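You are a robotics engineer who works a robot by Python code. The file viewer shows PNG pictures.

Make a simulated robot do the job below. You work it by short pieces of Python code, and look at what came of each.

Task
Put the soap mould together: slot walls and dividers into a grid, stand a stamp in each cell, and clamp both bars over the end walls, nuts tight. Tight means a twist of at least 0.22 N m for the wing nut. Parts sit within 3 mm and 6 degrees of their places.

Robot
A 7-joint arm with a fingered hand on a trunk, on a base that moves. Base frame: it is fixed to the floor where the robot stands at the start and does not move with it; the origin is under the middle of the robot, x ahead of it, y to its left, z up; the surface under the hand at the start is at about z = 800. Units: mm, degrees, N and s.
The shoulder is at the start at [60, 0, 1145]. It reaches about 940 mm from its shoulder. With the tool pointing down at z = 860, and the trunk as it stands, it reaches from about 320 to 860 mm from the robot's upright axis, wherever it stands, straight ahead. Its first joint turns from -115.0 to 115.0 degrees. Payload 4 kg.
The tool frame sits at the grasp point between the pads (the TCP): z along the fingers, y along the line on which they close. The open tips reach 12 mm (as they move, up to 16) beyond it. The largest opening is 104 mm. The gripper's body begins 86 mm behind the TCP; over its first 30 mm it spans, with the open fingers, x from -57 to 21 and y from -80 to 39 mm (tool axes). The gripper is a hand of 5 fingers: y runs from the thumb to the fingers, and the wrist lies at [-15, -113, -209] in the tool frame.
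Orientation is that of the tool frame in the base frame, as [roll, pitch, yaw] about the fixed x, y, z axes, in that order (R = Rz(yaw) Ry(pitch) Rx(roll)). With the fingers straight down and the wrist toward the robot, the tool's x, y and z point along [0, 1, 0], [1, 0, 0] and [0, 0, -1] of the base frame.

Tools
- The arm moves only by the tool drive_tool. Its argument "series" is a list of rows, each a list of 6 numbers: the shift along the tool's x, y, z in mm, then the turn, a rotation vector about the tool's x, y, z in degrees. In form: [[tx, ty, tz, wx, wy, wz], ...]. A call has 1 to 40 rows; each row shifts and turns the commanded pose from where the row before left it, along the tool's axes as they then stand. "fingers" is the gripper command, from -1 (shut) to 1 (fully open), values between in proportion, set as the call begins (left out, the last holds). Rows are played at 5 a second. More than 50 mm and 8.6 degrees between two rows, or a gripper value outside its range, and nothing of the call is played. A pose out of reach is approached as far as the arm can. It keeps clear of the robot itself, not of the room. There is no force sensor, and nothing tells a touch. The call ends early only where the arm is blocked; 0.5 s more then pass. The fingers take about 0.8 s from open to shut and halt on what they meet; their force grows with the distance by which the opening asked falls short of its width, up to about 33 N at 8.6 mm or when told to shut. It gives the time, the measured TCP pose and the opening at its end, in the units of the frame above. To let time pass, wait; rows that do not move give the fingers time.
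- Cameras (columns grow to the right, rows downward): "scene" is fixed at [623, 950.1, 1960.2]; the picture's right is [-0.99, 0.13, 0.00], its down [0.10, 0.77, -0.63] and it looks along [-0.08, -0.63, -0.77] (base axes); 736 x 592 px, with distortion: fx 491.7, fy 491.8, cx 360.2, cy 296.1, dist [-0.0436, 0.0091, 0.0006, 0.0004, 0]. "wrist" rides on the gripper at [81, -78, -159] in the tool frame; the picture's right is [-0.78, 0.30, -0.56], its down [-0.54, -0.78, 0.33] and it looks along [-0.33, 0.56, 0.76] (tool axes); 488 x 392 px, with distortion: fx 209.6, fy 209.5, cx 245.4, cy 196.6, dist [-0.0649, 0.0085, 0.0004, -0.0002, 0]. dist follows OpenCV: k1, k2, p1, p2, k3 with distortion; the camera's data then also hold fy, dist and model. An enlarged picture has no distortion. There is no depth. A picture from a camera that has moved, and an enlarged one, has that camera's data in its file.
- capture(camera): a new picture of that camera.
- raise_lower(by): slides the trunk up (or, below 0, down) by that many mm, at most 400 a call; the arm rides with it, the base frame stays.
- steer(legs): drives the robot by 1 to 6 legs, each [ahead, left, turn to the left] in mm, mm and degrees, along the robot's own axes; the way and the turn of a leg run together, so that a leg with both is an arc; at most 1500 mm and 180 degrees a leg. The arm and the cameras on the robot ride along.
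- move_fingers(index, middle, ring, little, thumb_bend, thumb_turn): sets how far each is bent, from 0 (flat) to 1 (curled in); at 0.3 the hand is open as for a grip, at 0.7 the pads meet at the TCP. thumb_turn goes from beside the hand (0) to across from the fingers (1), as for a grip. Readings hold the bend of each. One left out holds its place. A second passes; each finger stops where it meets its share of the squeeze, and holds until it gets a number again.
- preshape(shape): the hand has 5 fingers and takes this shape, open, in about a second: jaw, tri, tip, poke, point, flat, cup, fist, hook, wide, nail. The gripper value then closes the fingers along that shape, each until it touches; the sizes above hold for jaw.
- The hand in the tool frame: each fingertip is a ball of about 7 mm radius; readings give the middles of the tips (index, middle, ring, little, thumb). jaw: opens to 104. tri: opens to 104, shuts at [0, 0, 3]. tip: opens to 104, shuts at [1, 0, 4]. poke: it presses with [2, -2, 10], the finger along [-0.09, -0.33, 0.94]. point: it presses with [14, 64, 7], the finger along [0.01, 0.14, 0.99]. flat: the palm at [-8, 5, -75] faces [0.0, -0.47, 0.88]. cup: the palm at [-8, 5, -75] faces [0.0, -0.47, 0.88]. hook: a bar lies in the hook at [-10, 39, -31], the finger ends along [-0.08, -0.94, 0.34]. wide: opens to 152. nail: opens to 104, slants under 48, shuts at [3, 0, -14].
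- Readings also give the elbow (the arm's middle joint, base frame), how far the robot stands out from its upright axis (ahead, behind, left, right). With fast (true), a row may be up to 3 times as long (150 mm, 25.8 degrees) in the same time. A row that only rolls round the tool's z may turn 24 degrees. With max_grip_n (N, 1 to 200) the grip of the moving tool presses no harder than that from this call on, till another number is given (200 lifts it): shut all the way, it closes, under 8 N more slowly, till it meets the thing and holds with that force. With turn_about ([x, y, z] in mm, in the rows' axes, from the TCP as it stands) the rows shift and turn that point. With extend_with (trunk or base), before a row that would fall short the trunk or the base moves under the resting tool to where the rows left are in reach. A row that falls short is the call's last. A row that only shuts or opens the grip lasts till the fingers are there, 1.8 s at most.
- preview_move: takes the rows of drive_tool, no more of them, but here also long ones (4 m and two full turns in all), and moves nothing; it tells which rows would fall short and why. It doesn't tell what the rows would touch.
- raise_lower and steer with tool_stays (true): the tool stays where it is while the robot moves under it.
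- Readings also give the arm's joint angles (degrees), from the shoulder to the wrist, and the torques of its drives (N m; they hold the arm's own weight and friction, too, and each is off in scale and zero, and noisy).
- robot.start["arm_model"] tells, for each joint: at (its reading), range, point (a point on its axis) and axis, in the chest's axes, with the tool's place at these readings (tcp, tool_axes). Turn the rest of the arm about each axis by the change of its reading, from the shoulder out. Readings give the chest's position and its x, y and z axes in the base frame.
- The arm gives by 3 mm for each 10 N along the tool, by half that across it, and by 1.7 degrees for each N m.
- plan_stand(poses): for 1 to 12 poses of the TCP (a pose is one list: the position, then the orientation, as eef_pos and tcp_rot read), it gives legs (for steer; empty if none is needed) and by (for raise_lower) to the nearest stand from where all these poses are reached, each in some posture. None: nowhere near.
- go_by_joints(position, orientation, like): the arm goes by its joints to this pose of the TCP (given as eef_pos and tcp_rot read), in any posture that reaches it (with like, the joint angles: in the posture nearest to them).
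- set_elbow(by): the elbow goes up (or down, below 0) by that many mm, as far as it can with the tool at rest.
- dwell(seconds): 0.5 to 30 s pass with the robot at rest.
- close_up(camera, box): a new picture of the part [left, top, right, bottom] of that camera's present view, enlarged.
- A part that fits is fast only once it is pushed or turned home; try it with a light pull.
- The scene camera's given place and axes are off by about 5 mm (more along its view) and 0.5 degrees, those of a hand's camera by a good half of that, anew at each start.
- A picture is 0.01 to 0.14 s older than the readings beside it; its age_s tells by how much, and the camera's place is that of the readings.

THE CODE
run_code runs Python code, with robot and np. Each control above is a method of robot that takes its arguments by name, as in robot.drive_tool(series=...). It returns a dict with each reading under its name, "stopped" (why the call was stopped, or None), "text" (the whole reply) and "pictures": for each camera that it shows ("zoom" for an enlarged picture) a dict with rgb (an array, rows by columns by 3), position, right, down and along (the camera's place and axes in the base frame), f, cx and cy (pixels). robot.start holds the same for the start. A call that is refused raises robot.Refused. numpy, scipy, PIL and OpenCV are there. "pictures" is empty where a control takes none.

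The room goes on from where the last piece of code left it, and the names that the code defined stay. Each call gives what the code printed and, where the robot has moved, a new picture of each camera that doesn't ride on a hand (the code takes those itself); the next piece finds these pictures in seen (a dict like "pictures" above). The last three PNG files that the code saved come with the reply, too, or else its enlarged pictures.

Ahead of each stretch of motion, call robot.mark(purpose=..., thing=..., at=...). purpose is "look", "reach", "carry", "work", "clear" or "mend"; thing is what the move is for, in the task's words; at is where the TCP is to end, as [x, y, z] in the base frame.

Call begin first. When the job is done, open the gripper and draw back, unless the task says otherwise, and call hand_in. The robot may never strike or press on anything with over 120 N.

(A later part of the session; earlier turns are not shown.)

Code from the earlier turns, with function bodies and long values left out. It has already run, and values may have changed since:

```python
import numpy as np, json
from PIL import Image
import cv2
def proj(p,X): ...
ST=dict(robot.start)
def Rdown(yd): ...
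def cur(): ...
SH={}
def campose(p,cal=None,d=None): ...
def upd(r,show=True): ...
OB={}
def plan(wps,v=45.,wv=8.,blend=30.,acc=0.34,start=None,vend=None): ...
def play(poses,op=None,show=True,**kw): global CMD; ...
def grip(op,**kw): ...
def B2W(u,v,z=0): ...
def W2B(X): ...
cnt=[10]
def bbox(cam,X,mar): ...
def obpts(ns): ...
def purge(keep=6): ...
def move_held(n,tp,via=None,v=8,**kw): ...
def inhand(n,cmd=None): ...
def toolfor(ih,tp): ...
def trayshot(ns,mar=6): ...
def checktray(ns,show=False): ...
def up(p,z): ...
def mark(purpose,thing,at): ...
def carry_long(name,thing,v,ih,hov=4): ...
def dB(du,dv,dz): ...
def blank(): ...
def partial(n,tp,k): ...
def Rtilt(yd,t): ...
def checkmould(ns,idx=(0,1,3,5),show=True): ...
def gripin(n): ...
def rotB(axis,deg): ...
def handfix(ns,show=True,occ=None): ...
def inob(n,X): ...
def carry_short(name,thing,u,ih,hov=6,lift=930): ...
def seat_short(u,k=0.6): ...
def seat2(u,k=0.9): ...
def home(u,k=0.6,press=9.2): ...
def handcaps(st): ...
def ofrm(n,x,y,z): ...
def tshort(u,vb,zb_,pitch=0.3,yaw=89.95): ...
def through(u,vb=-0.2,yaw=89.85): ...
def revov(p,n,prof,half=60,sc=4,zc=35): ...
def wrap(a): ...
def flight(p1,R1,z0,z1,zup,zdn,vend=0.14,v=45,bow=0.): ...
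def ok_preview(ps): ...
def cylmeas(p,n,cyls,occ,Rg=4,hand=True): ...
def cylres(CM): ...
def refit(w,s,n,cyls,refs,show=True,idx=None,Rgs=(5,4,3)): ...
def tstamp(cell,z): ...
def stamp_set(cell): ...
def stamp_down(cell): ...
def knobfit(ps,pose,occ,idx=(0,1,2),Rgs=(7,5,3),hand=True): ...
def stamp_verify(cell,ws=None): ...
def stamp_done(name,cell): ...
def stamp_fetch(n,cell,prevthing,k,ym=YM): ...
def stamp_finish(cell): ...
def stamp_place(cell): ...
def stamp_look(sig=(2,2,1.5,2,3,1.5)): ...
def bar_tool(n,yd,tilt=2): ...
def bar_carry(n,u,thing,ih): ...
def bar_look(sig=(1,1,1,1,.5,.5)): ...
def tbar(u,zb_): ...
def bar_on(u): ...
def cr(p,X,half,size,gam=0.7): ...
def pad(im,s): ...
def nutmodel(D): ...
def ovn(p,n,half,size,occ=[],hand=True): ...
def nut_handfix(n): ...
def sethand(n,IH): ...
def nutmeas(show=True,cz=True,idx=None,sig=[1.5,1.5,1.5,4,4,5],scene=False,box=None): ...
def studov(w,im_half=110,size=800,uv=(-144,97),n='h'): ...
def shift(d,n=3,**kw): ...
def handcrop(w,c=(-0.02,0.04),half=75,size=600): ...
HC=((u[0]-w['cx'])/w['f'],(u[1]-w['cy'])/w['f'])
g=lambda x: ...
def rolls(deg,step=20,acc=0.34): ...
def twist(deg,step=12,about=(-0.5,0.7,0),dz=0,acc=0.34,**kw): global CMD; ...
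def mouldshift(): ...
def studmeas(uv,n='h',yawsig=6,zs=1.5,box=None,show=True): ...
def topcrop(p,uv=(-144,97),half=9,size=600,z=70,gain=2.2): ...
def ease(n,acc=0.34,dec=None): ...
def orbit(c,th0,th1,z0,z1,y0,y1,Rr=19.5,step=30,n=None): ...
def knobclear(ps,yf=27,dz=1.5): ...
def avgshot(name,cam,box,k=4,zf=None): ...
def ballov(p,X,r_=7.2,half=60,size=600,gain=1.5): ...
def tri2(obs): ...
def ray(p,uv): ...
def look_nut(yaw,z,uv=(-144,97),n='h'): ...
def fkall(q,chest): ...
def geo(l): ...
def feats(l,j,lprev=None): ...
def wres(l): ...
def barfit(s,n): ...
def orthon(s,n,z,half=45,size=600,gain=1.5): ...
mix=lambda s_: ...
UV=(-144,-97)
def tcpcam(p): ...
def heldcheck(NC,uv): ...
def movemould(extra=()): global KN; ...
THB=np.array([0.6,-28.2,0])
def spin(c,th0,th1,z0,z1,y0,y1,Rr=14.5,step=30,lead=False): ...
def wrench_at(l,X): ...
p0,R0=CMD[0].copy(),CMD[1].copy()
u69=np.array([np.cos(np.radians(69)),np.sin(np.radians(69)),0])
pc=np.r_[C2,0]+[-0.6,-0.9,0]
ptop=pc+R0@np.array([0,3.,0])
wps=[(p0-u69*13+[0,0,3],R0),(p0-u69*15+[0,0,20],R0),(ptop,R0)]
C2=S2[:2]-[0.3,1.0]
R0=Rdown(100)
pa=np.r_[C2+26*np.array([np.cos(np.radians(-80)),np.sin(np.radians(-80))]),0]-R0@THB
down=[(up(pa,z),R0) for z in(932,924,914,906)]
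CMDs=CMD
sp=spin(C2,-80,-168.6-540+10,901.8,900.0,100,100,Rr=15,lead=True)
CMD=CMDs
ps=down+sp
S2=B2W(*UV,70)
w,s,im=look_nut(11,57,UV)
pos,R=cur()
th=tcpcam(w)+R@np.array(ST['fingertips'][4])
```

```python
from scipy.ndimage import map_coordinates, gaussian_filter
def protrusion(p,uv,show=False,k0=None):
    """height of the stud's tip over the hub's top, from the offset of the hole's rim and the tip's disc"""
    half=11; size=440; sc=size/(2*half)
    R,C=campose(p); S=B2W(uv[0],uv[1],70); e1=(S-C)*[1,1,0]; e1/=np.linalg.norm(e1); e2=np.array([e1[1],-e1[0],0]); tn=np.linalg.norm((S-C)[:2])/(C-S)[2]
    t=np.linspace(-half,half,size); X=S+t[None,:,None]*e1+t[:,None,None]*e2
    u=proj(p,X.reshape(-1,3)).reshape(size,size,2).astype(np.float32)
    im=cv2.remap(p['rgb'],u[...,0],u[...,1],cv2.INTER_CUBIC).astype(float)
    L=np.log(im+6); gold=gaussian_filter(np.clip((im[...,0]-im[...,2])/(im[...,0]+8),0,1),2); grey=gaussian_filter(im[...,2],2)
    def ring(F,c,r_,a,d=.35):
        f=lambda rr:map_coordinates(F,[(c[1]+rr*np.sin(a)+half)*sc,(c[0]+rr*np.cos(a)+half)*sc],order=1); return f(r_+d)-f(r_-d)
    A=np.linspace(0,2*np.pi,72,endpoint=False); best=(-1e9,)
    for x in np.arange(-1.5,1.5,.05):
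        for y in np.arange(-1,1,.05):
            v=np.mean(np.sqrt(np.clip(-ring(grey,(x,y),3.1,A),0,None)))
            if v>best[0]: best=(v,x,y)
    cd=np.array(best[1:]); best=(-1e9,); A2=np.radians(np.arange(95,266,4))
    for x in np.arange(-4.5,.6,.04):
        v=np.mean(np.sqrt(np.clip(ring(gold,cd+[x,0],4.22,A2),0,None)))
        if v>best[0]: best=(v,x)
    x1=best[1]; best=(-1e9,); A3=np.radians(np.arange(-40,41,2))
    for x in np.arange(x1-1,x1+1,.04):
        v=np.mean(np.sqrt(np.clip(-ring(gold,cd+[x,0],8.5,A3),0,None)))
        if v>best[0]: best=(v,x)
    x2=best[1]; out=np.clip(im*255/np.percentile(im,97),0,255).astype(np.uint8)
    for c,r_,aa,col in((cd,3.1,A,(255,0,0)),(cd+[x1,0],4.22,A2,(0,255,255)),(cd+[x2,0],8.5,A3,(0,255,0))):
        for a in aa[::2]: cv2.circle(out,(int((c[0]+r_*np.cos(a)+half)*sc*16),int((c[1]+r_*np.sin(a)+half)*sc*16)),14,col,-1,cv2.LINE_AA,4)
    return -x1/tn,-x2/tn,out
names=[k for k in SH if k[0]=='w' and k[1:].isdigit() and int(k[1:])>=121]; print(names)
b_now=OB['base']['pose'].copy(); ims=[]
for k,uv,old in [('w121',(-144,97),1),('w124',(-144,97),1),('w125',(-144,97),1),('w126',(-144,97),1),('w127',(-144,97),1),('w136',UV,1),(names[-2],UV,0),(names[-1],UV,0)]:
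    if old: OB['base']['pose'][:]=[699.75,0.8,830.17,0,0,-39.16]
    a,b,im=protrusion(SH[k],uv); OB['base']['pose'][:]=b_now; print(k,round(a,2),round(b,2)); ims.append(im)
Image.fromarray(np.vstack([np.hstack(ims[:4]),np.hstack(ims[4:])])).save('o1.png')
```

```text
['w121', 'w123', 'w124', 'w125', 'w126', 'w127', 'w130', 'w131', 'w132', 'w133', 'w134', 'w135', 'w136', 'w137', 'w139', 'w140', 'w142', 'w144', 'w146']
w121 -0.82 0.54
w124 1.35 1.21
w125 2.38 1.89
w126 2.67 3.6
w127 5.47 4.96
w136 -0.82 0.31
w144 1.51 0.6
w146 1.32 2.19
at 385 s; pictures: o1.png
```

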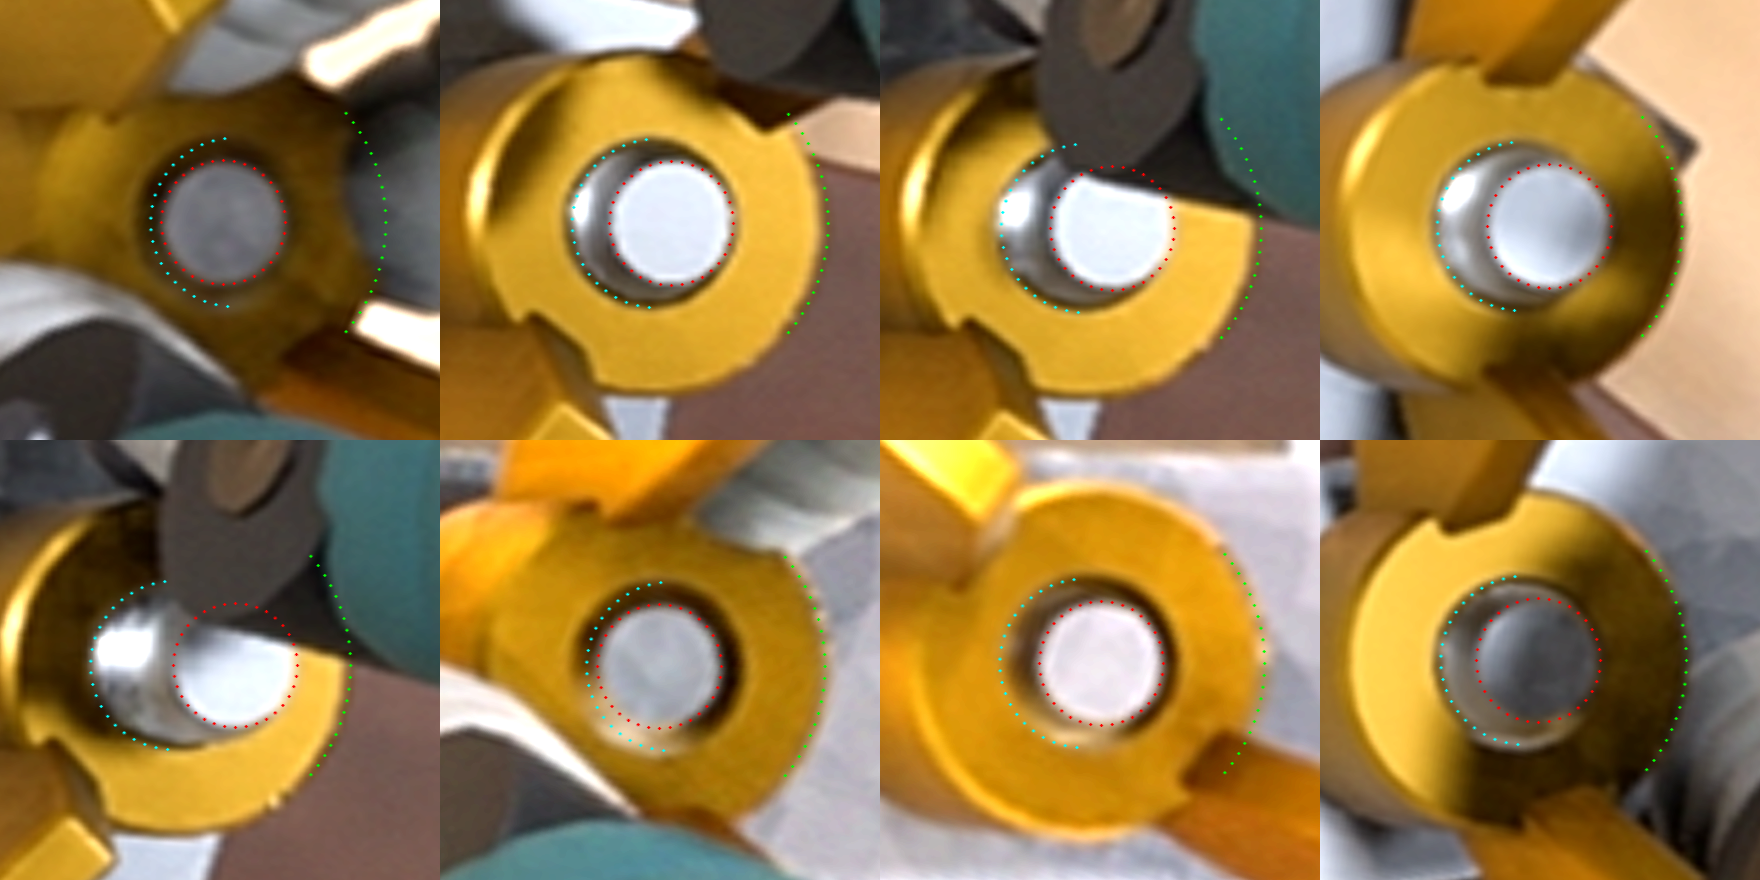

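```python
C2=S2[:2]-[0.0,1.0]-1.5*R0[:2,1]
ps=spin(C2,21.4,219-720,902.6,901.1,100,100,Rr=14.5); ps[0][0][2]=901.5; print(len(ps))
mark('work','second wing nut',ps[-1][0])
r=play(ps); print(wres(ST))
_=mouldshift(); movemould(); S2=B2W(*UV,70)
w,s,im=look_nut(27,55.8,UV); Image.fromarray(im).save('o1.png')
pos,R=cur(); th=tcpcam(w)+R@np.array(ST['fingertips'][4]); print('thumb',W2B(th),'R',np.linalg.norm((th-S2)[:2]),'force',R.T@wrench_at(ST,th))
a,b,im=protrusion(w,UV); print(a,b); Image.fromarray(im).save('o2.png')
```

```text
20
t 389.3 pos [511.8, 32.8, 900.9] rot [179.8, -0.2, -169.8] yd 100.2 open 43.2 stopped None 
 q [49.4, 72.5, 65.7, 90.7, -30.2, 57.6, -86.4] tau [-0.45, -14.34, 4.73, -0.72, 0.82, 0.3, 0.16] 
 tips [[8.5, 27.8, 3.5], [-8.8, 27.1, 4.9], [-24.6, -7.3, -54.9], [-36.4, -8.1, -61.2], [2.1, -31.3, 3.4]] bend [0.54, 0.54, 0.95, 0.96, 0.53, 0.99]
 cmd [510.68  33.06 901.1 ] meas-cmd [ 1.12 -0.26 -0.2 ] rot err [0.16 0.23 0.2 ]
[0.3  0.38 0.14]
mould shift [-0.   -0.01  0.01] 564 0.197816410670827
cam d [-0.48 -1.17  1.32  0.14 -0.13  0.1 ] refs 349 | nut [-143.83  -97.02   55.02] yaw 11.3 rel hand 1.3 20 0.73 tcpcam-cmd [-0.39  1.07 -0.79]
tan 0.681808770101148
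thumb [-144.8  -115.42   66.64] R 18.433972540365783 force [-1.83 -0.95  0.54]
0.8506784093052251 2.3173653219004495
at 390 s; pictures: scene, o1.png, o2.png
```

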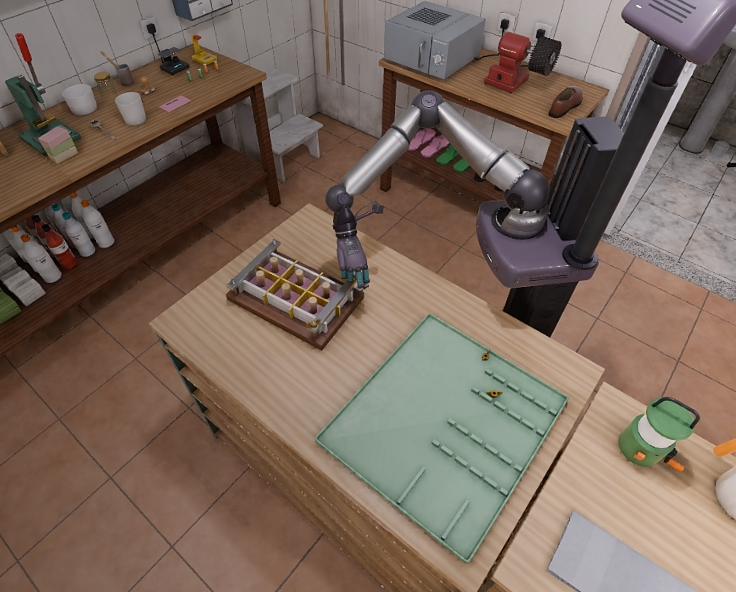

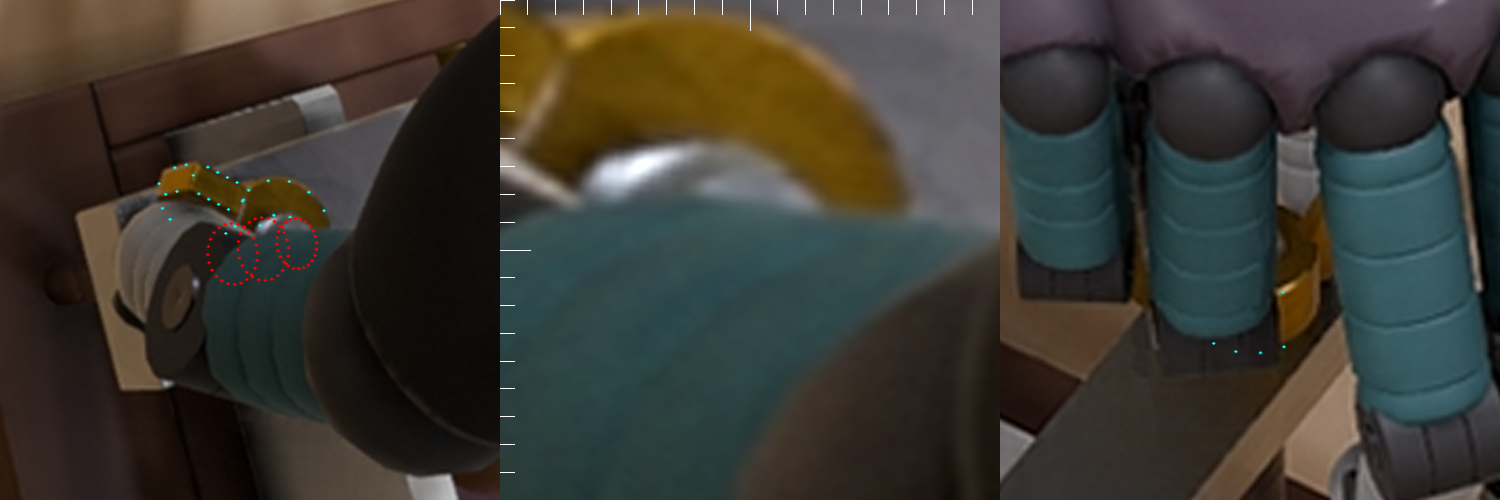

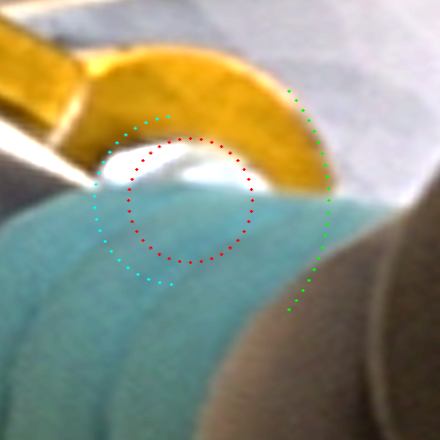

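```python
ps=spin(C2,219,39,901.1,900.7,100,100,Rr=14.5); print(len(ps))
r=play(ps); print(wres(ST))
w,s,im=look_nut(-12,54.8,UV); Image.fromarray(im).save('o1.png')
pos,R=cur(); th=tcpcam(w)+R@np.array(ST['fingertips'][4]); print('thumb',W2B(th),'R',np.linalg.norm((th-S2)[:2]),'force',R.T@wrench_at(ST,th))
Image.fromarray(np.hstack([topcrop(SH['w146'],UV,gain=2),topcrop(w,UV,gain=2)])).save('o2.png')
```

```text
8
t 392.1 pos [533.1, 55.1, 901.2] rot [179.7, -0.3, -169.9] yd 100.1 open 39.8 stopped None 
 q [44.7, 73.4, 65.3, 86.3, -29.5, 58.2, -85.3] tau [0.51, -15.31, 4.0, -3.91, 0.07, -0.11, -0.07] 
 tips [[8.5, 27.8, 3.5], [-8.8, 27.1, 4.9], [-24.6, -7.3, -54.9], [-36.4, -8.1, -61.2], [-2.8, -27.8, 2.8]] bend [0.54, 0.54, 0.95, 0.96, 0.55, 1.0]
 cmd [533.22  51.31 900.7 ] meas-cmd [-0.12  3.79  0.5 ] rot err [0.24 0.35 0.1 ]
[-0.45 -0.01 -0.09]
cam d [ 0.14 -1.77  1.07  0.03 -0.23  0.03] refs 402 | nut [-143.95  -97.11   54.47] yaw -11.6 rel hand -21.6 64 0.9 tcpcam-cmd [-0.66  3.76 -0.01]
tan 0.48970995445264637
thumb [-140.22  -79.17   67.56] R 18.226782472073275 force [ 0.32  2.03 -0.85]
tan 0.5014477543648258
tan 0.48970995445264637
at 393 s; pictures: scene, o1.png, o2.png
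```

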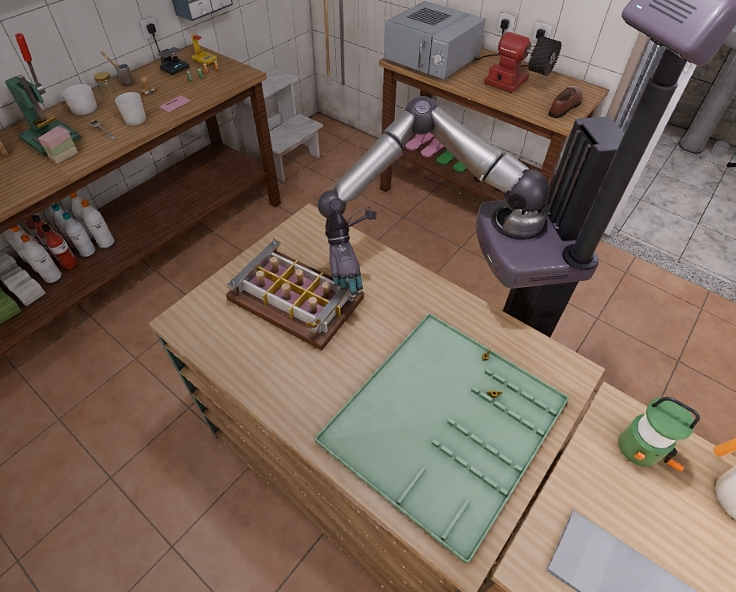

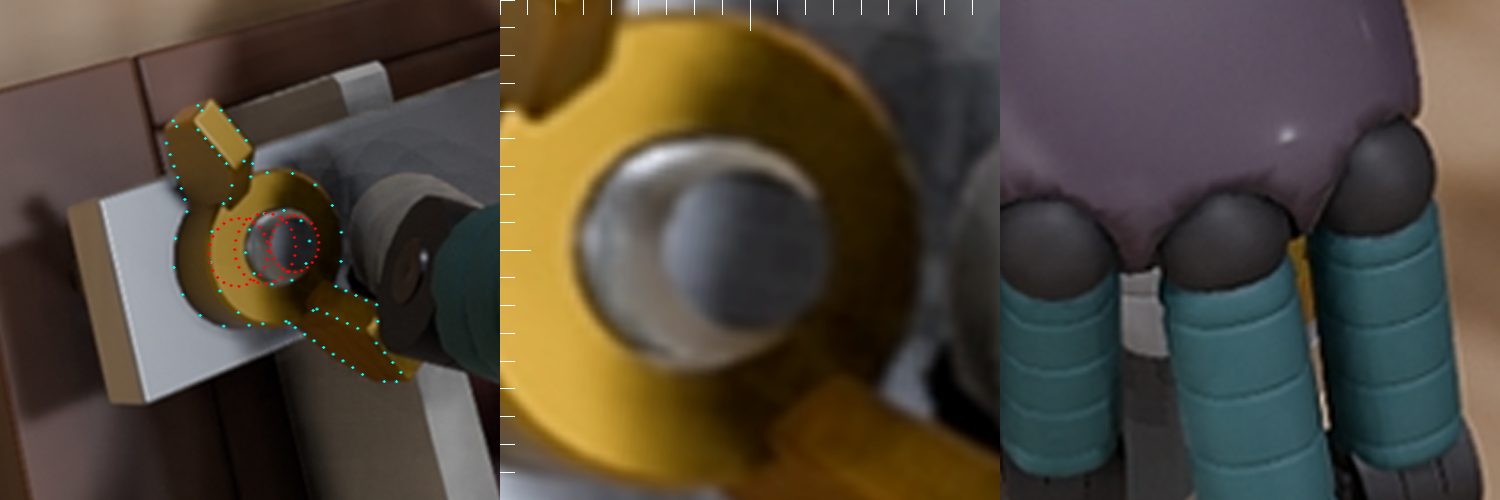

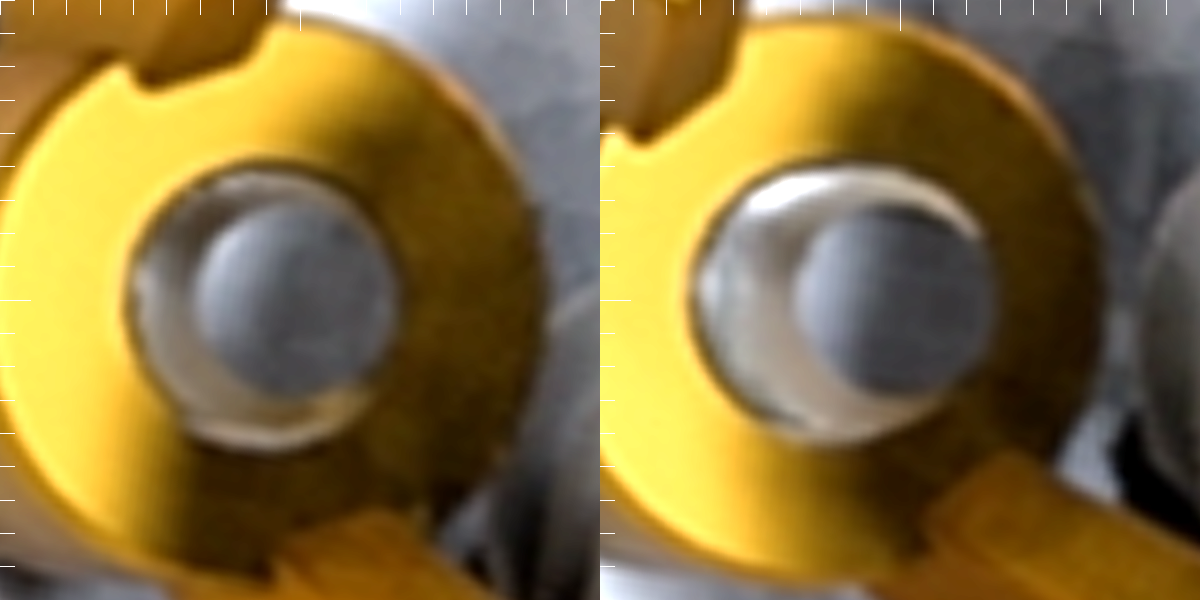

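```python
ps=spin(C2,39,-135,900.7,900.3,100,100,Rr=14.5)
Rg_=Rdown(90); pg=np.r_[S2[:2]-[0.0,1.2],0]-Rg_@np.array([-0.5,0.7,0]); pg[2]=830.17+54.9+14.2-0.3
c_=CMD; CMD=[ps[-1][0],ps[-1][1]]
ps2=plan([(pg,Rg_)],v=6,wv=5,acc=0.5); CMD=c_
print(len(ps),len(ps2),ps[-1][0],pg)
r=play(ps+ps2); print(wres(ST))
w,s,im=look_nut(16,54.3,UV); Image.fromarray(im).save('o1.png')
pos,R=cur(); print('nut in tool',R.T@(B2W(*UV,54.9)-tcpcam(w)))
```

```text
8 5 [511.7   31.93 900.3 ] [525.49  14.85 898.97]
t 396.3 pos [525.2, 15.4, 899.6] rot [179.9, -0.2, -179.7] yd 90.3 open 41.4 stopped None 
 q [51.7, 71.8, 64.6, 90.9, -29.3, 52.6, -81.2] tau [0.05, -14.94, 4.55, -2.28, 0.51, -0.25, 0.06] 
 tips [[8.5, 27.8, 3.5], [-8.8, 27.1, 4.9], [-24.6, -7.3, -54.9], [-36.4, -8.1, -61.2], [-0.1, -28.4, 3.0]] bend [0.54, 0.54, 0.95, 0.96, 0.54, 1.0]
 cmd [525.49  14.85 898.97] meas-cmd [-0.29  0.55  0.63] rot err [0.1 0.2 0.3]
[ 0.02 -0.07  0.04]
cam d [ 0.29 -0.18  0.82 -0.08 -0.03  0.05] refs 313 | nut [-143.56  -96.97   53.96] yaw 36.3 rel hand 36.3 46 0.7 tcpcam-cmd [ 0.35  1.03 -0.18]
tan 0.7047953305240492
nut in tool [-0.2   0.84 13.72]
at 396 s; pictures: scene, o1.png
```

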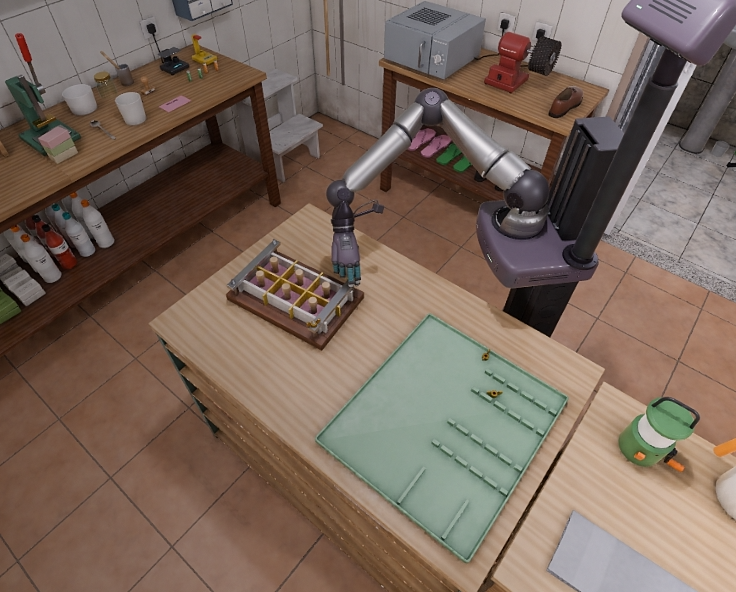

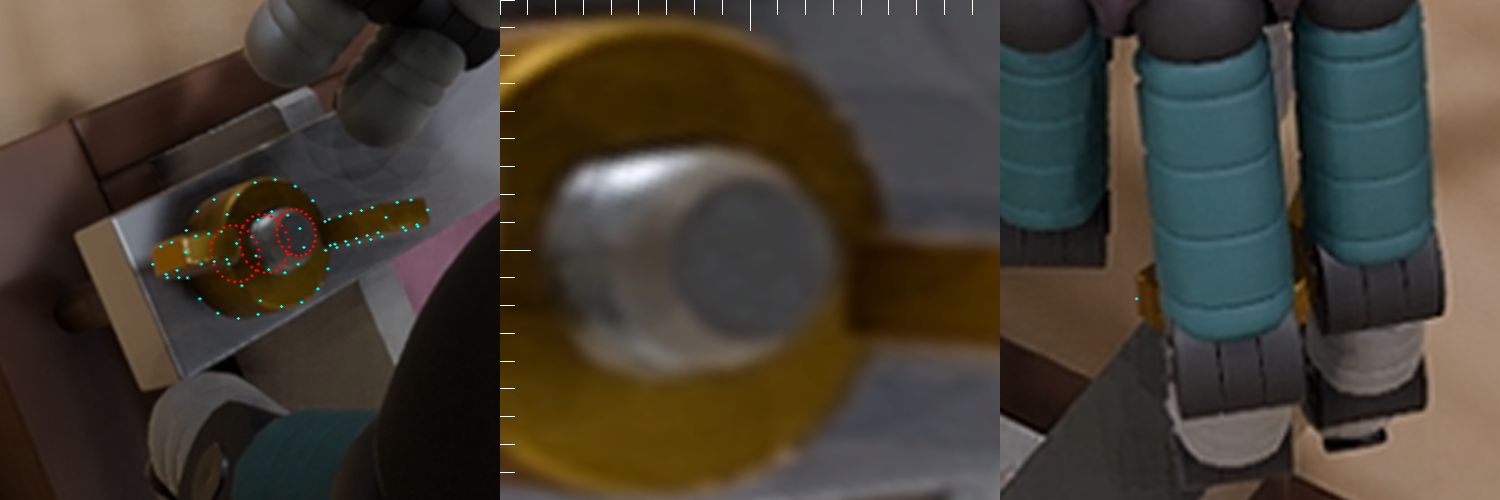

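```python
def nuttorque(l,X):
    """moment about the stud's axis (clockwise on the nut positive), immune to forces through X"""
    p,R,P,A=geo(l); u_=X-P[5]; u_/=np.linalg.norm(u_); Wm=A[4:7]
    k=np.linalg.lstsq(Wm.T,u_,rcond=0.03)[0]; sg=np.linalg.norm(k*[.051,.128,.035])
    return float(k@wres(l)/(-u_[2])),float(sg/abs(u_[2]))
def status(uv,yaw,z=54.2):
    w,s,im=look_nut(yaw,z,uv); pos,R=cur(); X=B2W(uv[0],uv[1],66)
    print('torque %.2f +- %.2f'%nuttorque(ST,X),'wres',wres(ST),'force',R.T@wrench_at(ST,X))
    Image.fromarray(np.hstack([g(im[:,:500]),g(handcrop(w,HC,85,500)),im[:,1000:]])).save('o1.png'); return w
mark('work','second wing nut',CMD[0])
r=grip(0,max_grip_n=20)
w=status(UV,28)
```

```text
t 398.2 pos [524.8, 15.3, 900.5] rot [179.9, -0.2, -179.7] yd 90.3 open 12.2 stopped None 
 q [51.7, 71.7, 64.6, 90.9, -29.3, 52.7, -81.2] tau [-1.14, -14.55, 4.82, -3.13, 0.52, -0.75, 0.01] 
 tips [[7.4, 9.4, 2.9], [-8.9, 13.1, 3.4], [-24.9, -7.1, -59.5], [-34.9, -7.3, -65.2], [0.8, -12.7, 2.1]] bend [0.7, 0.66, 0.97, 0.98, 0.65, 1.0]
 cmd [525.49  14.85 898.97] meas-cmd [-0.69  0.45  1.53] rot err [0.1 0.2 0.3]
cam d [ 0.35 -0.37  0.34 -0.05 -0.07  0.01] refs 336 | nut [-143.49  -97.03   53.83] yaw 27.4 rel hand 27.4 29 0.79 tcpcam-cmd [0.06 0.56 0.78]
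tan 0.7039920976836375
torque 0.07 +- 0.05 wres [ 0.03 -0.57 -0.01] force [ 2.24 -0.73  0.25]
at 398 s; pictures: scene, o1.png
```

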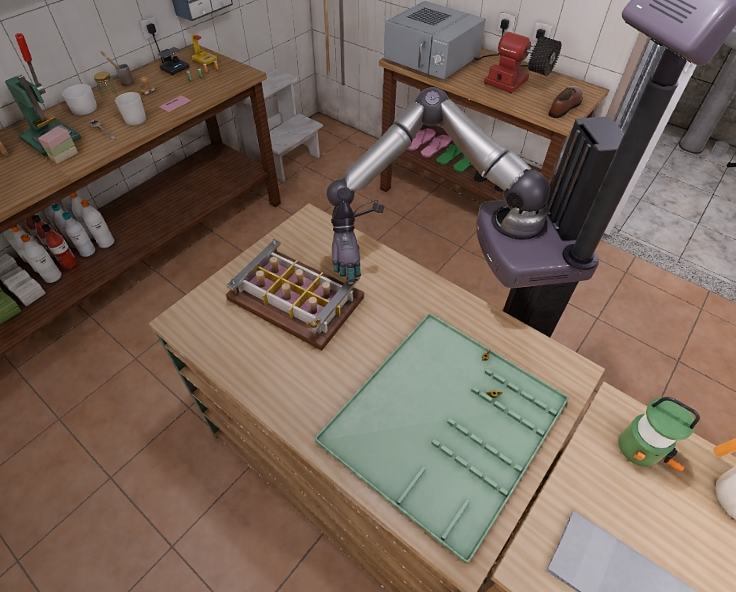

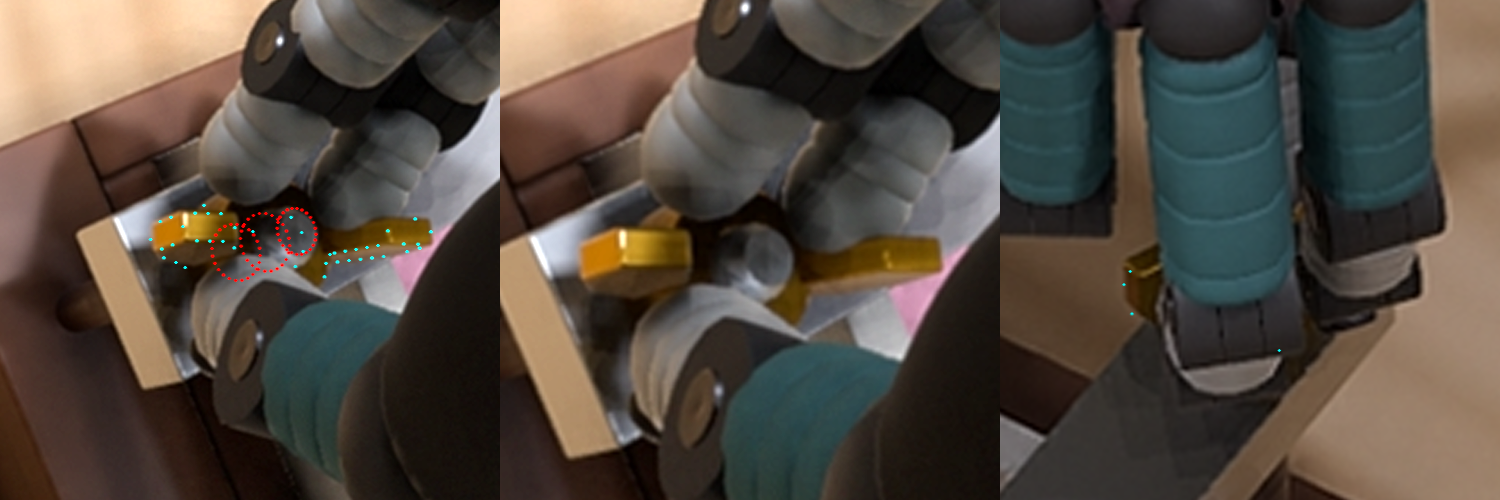

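```python
r=twist(35,10,about=(-0.3,0.6,0),acc=0.5)
w=status(UV,-3)
```

```text
t 400.1 pos [523.9, 16.3, 902.0] rot [-179.9, -0.2, 145.2] yd 55.2 open 6.3 stopped None 
 q [52.7, 58.7, 55.2, 105.8, -25.0, 21.6, -52.9] tau [0.37, -12.77, 2.04, -4.49, -0.19, -1.25, -0.11] 
 tips [[7.8, 4.3, 1.7], [-8.6, 11.1, 3.1], [-25.3, -5.0, -65.1], [-36.4, -6.0, -69.8], [-1.4, -7.4, 0.7]] bend [0.71, 0.67, 1.0, 1.0, 0.67, 1.0]
 cmd [525.2   15.13 898.97] meas-cmd [-1.3   1.17  3.03] rot err [0.03 0.22 0.2 ]
cam d [ 0.84 -1.59 -0.93 -0.06 -0.05 -0.01] refs 631 | nut [-143.93  -97.08   52.24] yaw -1.2 rel hand 33.8 11 1.53 tcpcam-cmd [-0.2   1.74  3.16]
tan 0.6883886111377078
torque 0.02 +- 0.06 wres [-0.39 -0.6  -0.13] force [ 3.66  0.52 -0.54]
at 400 s; pictures: scene, o1.png
```

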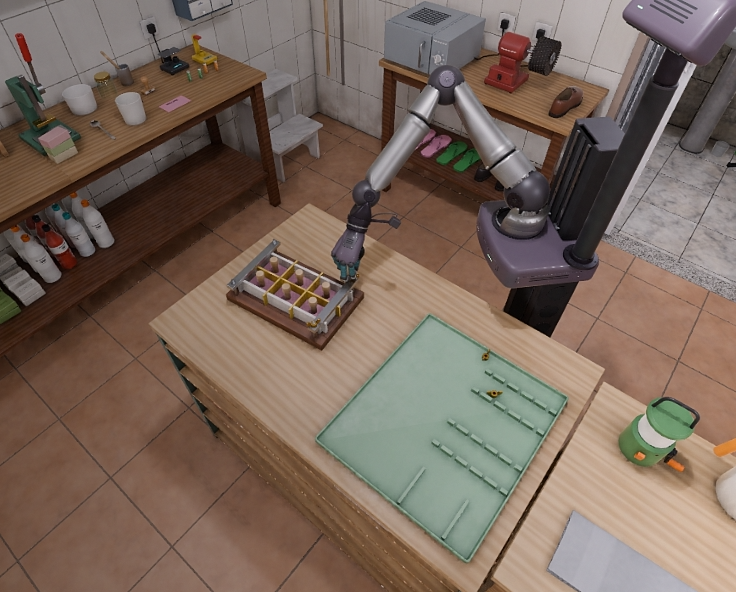

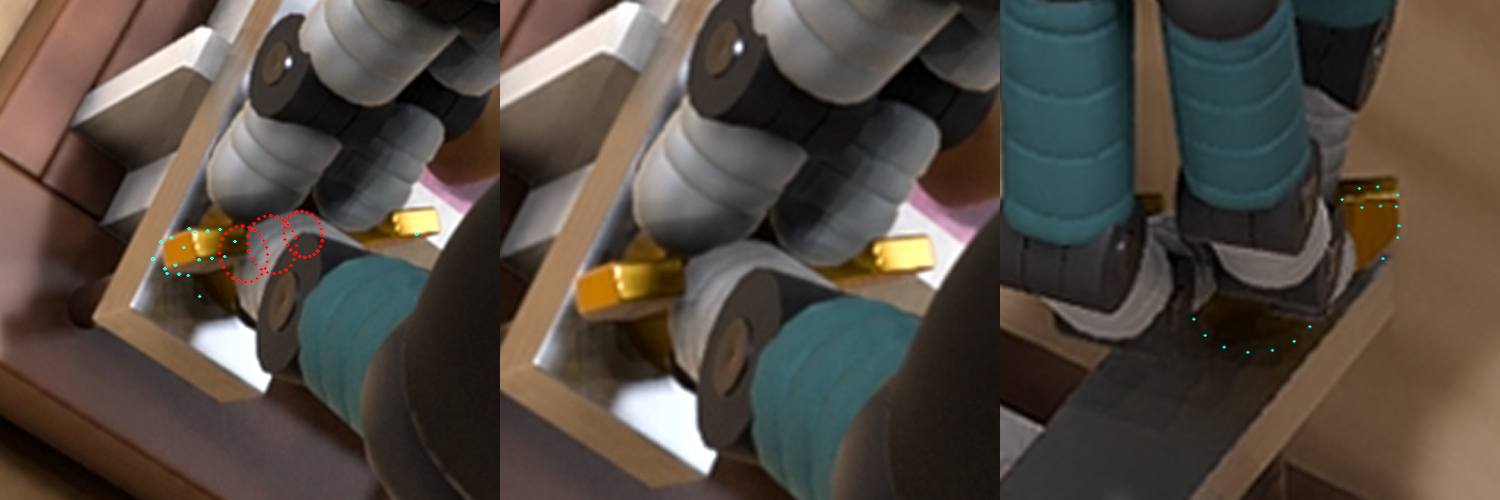

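```python
mark('work','second wing nut',CMD[0])
p0,R0_=CMD[0].copy(),CMD[1].copy()
r=play([(p0+[0,0,4],R0_),(p0+[0,0,10],R0_),(p0+[0,0,14],R0_)],op=60,show=False)
r=upd(robot.preshape(shape='jaw'))
_=mouldshift(); movemould(); S2=B2W(*UV,70)
w,s,im=look_nut(-1,54.0,UV); Image.fromarray(im).save('o1.png'); barfit(_,'mB2')
```

```text
t 402.2 pos [525.1, 16.5, 912.6] rot [-179.8, -0.1, 144.9] yd 54.9 open 101.8 stopped None 
 q [53.4, 57.3, 56.3, 106.1, -24.3, 22.6, -52.6] tau [0.01, -12.7, 3.94, -3.56, 0.21, -0.7, 0.0] 
 tips [[6.1, 58.2, 3.2], [-10.2, 58.8, 4.1], [-28.0, 51.2, 0.9], [-42.9, 49.9, -15.1], [0.0, -59.3, 2.4]] bend [0.31, 0.3, 0.36, 0.39, 0.33, 0.97]
mould shift [-0.01 -0.01 -0.  ] 563 0.20273628905303318
cam d [ 0.09  0.44 -0.12 -0.08  0.   -0.05] refs 594 | nut [-143.55  -97.34   54.61] yaw -4.2 rel hand 30.8 49 0.84 tcpcam-cmd [ 0.22 -0.02  0.  ]
tan 0.6444595893603996
   s153 tb2 164 / 165 med|r| 0.35
mB2 [-144.47   -1.25   54.26] [ 0.    0.34 50.84] ends z [-144.39   95.75   53.69] [-144.56  -98.25   54.83]
at 402 s; pictures: scene, o1.png
```

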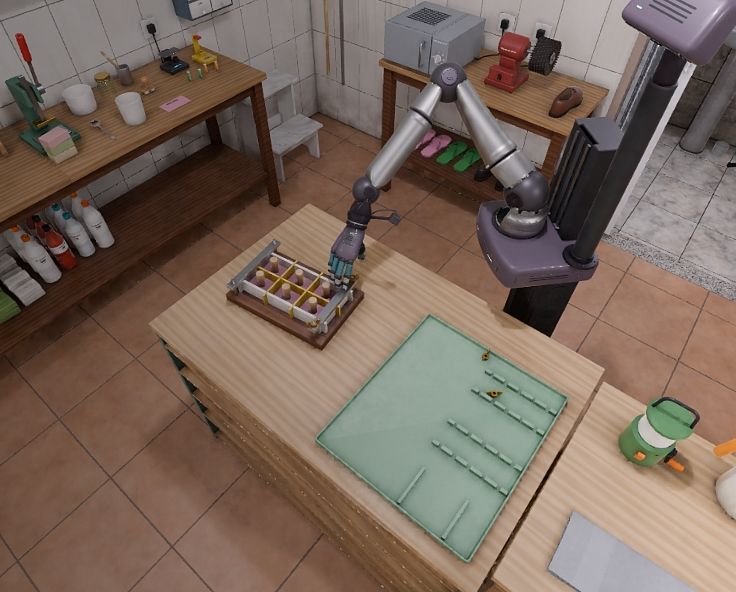

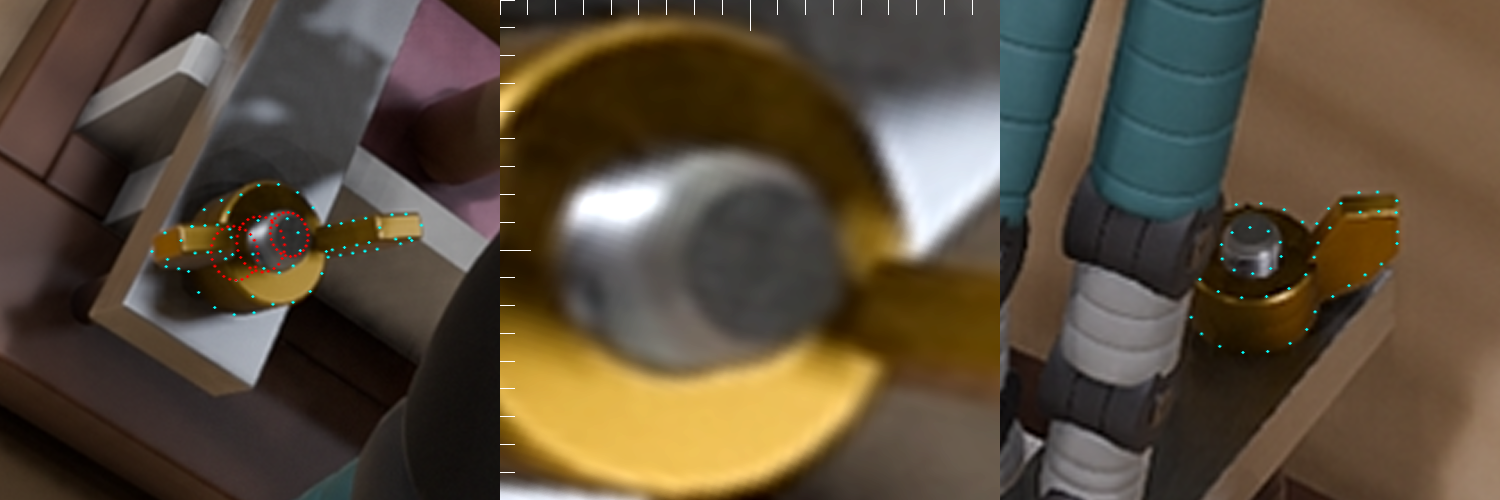

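```python
NT=np.array([-14.,0.5,0])
def crankpose(uv,yd,off=(0.0,0.5),z=54.2):
    R=Rdown(yd); S=B2W(uv[0],uv[1],z); p=S-R@NT-[off[0],off[1],0]; p[2]=S[2]+16.3; return p,R
pg,Rg_=crankpose(UV,83)
ps=plan([(pg,Rg_)],v=8,wv=8,acc=0.4); print(len(ps))
mark('reach','second wing nut',pg)
r=play(ps,op=44)
w=status(UV,-4); print('nut in tool',cur()[1].T@(B2W(*UV,54.2)-tcpcam(w)))
```

```text
6
t 403.9 pos [512.5, 17.7, 902.3] rot [179.9, -0.2, 173.2] yd 83.2 open 43.9 stopped None 
 q [54.6, 69.4, 64.2, 97.0, -29.8, 45.4, -74.6] tau [-0.6, -13.58, 4.59, -2.77, 0.38, -0.16, -0.01] 
 tips [[6.0, 27.8, 4.7], [-11.6, 29.0, 4.3], [-26.9, 29.5, -0.3], [-42.5, 30.8, -12.5], [-0.2, -29.1, 3.2]] bend [0.54, 0.54, 0.53, 0.53, 0.52, 1.0]
 cmd [512.03  17.46 900.67] meas-cmd [0.47 0.24 1.63] rot err [0.12 0.19 0.2 ]
cam d [ 0.66  0.69  0.81 -0.2   0.1   0.03] refs 266 | nut [-143.13  -97.22   54.03] yaw -4.6 rel hand 2.4 38 0.6 tcpcam-cmd [1.49 0.04 0.19]
tan 0.7525876408547609
torque -0.06 +- 0.05 wres [-0.05  0.14 -0.03] force [-0.42  0.42 -0.23]
nut in tool [-12.52   0.7   16.45]
at 404 s; pictures: scene, o1.png
```

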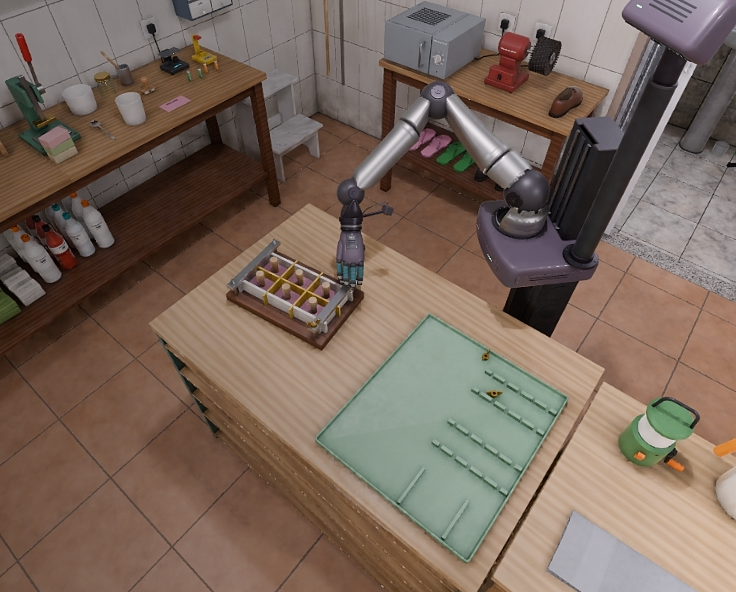

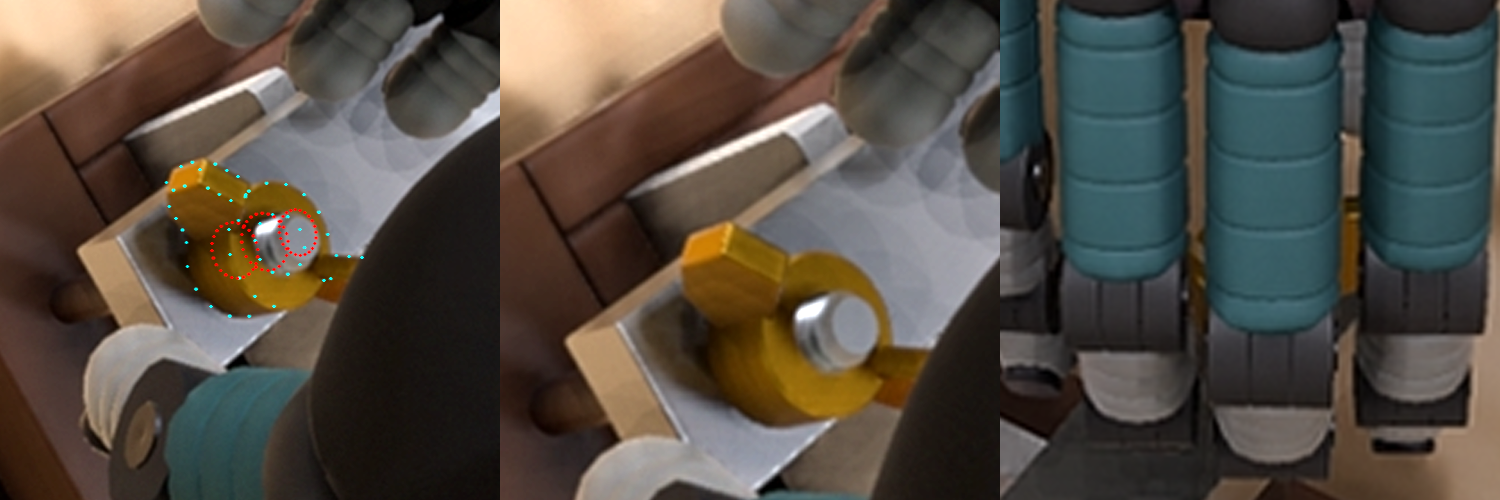

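```python
mark('work','second wing nut',CMD[0])
r=upd(robot.move_fingers(ring=0.72,thumb_bend=0.72))
w=status(UV,-12)
```

```text
t 405.4 pos [510.8, 16.5, 900.0] rot [179.9, -0.3, 173.1] yd 83.1 open 9.4 stopped None 
 q [54.6, 69.5, 64.1, 97.0, -29.9, 45.4, -74.7] tau [-1.44, -13.71, 5.64, -2.39, 0.76, -0.94, 0.04] 
 tips [[6.2, 29.7, 3.4], [-11.6, 29.0, 4.3], [-27.7, 3.2, -3.5], [-42.5, 30.8, -12.5], [2.3, 5.3, -2.2]] bend [0.54, 0.54, 0.72, 0.53, 0.78, 1.0]
Traceback (most recent call last):
  File "code132", line 3, in look_nut
    w=studmeas(uv,n=n,yawsig=10,zs=0.7,show=False); S=B2W(uv[0],uv[1],70)
  File "code123", line 17, in studmeas
    M2,sd=fit({w['name']:[n]},P_ob(n,[0,1,2,5],[.25,.25,3,5,5,8]),Rgs=(4,3),verbose=False,occ={w['name']:[]})
          ~~~^^^^^^^^^^^^^^^^^^^^^^^^^^^^^^^^^^^^^^^^^^^^^^^^^^^^^^^^^^^^^^^^^^^^^^^^^^^^^^^^^^^^^^^^^^^^^^^^
  File "code14", line 49, in fit
    sd=solve(M,P,extra=extra,verbose=verbose and k==len(Rgs)-1)
  File "code14", line 27, in solve
    o=np.cumsum([0]+[len(m['ids']) for m in M]); w=np.concatenate([m['w'] for m in M])
                                                   ~~~~~~~~~~~~~~^^^^^^^^^^^^^^^^^^^^^
ValueError: need at least one array to concatenate
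at 405 s; pictures: scene, 1475_zoom.png, 1476_zoom.png, 1477_zoom.png
```

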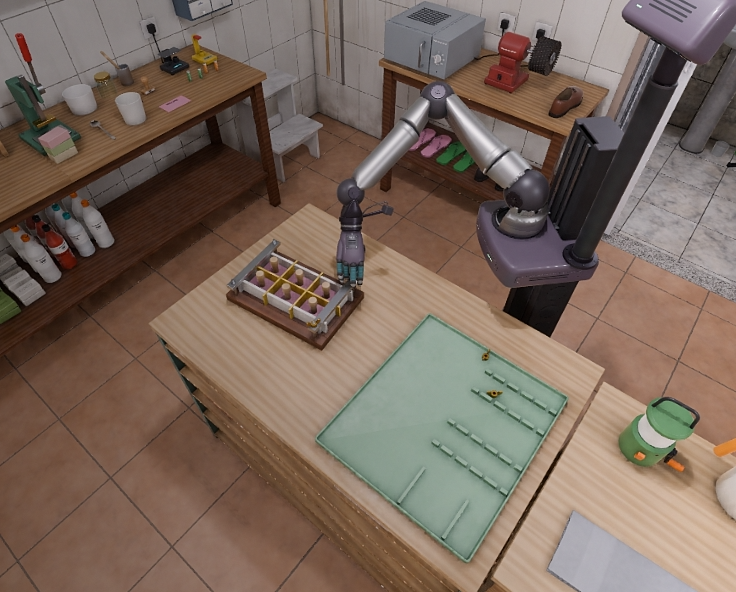

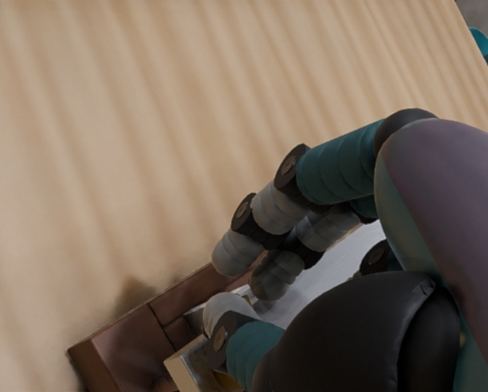

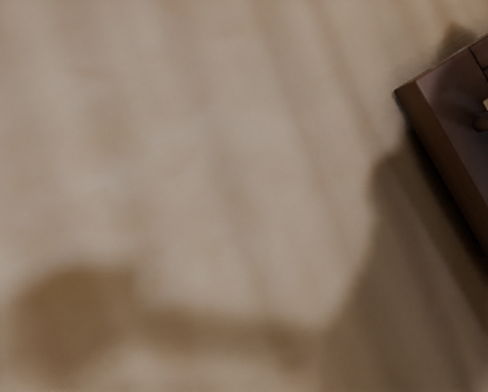

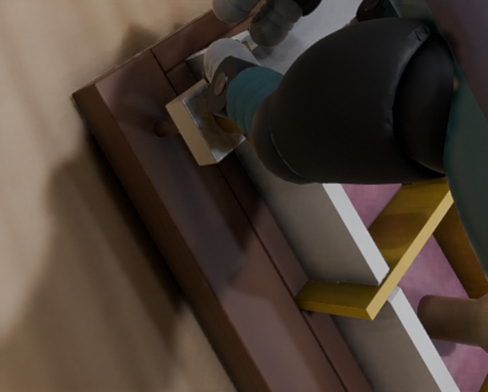

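```python
w=SH['w%d'%cnt[0]]; X=B2W(*UV,66); print('torque %.2f +- %.2f'%nuttorque(ST,X),'wres',wres(ST),'force',cur()[1].T@wrench_at(ST,X)); print(r['text'])
s=avgshot('stx','scene',bbox('scene',np.array([S2+[40,40,-50],S2+[-40,-40,30]]),5))
o=OB['h']['pose']; o[:3]=B2W(*UV,54.2); o[5]=-35
Image.fromarray(np.hstack([g(g(handcrop(w,HC,85,800))),g(ovn(s,'h',70,800,hand=False))])).save('o1.png')
```

```text
torque 0.10 +- 0.05 wres [ 0.33 -0.65  0.02] force [ 1.95 -2.46  1.36]
t: 405.4
eef_pos: [510.8, 16.5, 900.0]
tcp_rot: [179.9, -0.3, 173.1]
opening: 9.4
shape: fingers
bend: [0.54, 0.54, 0.72, 0.53, 0.78, 1.0]
fingertips: [[6.2, 29.7, 3.4], [-11.6, 29.0, 4.3], [-27.7, 3.2, -3.5], [-42.5, 30.8, -12.5], [2.3, 5.3, -2.2]]
joint angles: [54.6, 69.5, 64.1, 97.0, -29.9, 45.4, -74.7]
joint torques: [-1.44, -13.71, 5.64, -2.39, 0.76, -0.94, 0.04]
elbow: [250.9, -269.0, 1268.1]
trunk travel left (down, up): [-725.0, 265.0]
robot x, y, heading: [-0.0, -1.5, 0.2]
stands out: [577.0, 276.0, 276.0, 352.0]
chest position: [0.5, -2.1, 1145.3]
chest axes: [[1.0, -0.0002, -0.0014], [0.0002, 1.0, 0.0006], [0.0014, -0.0006, 1.0]]
at 405 s; pictures: o1.png
```

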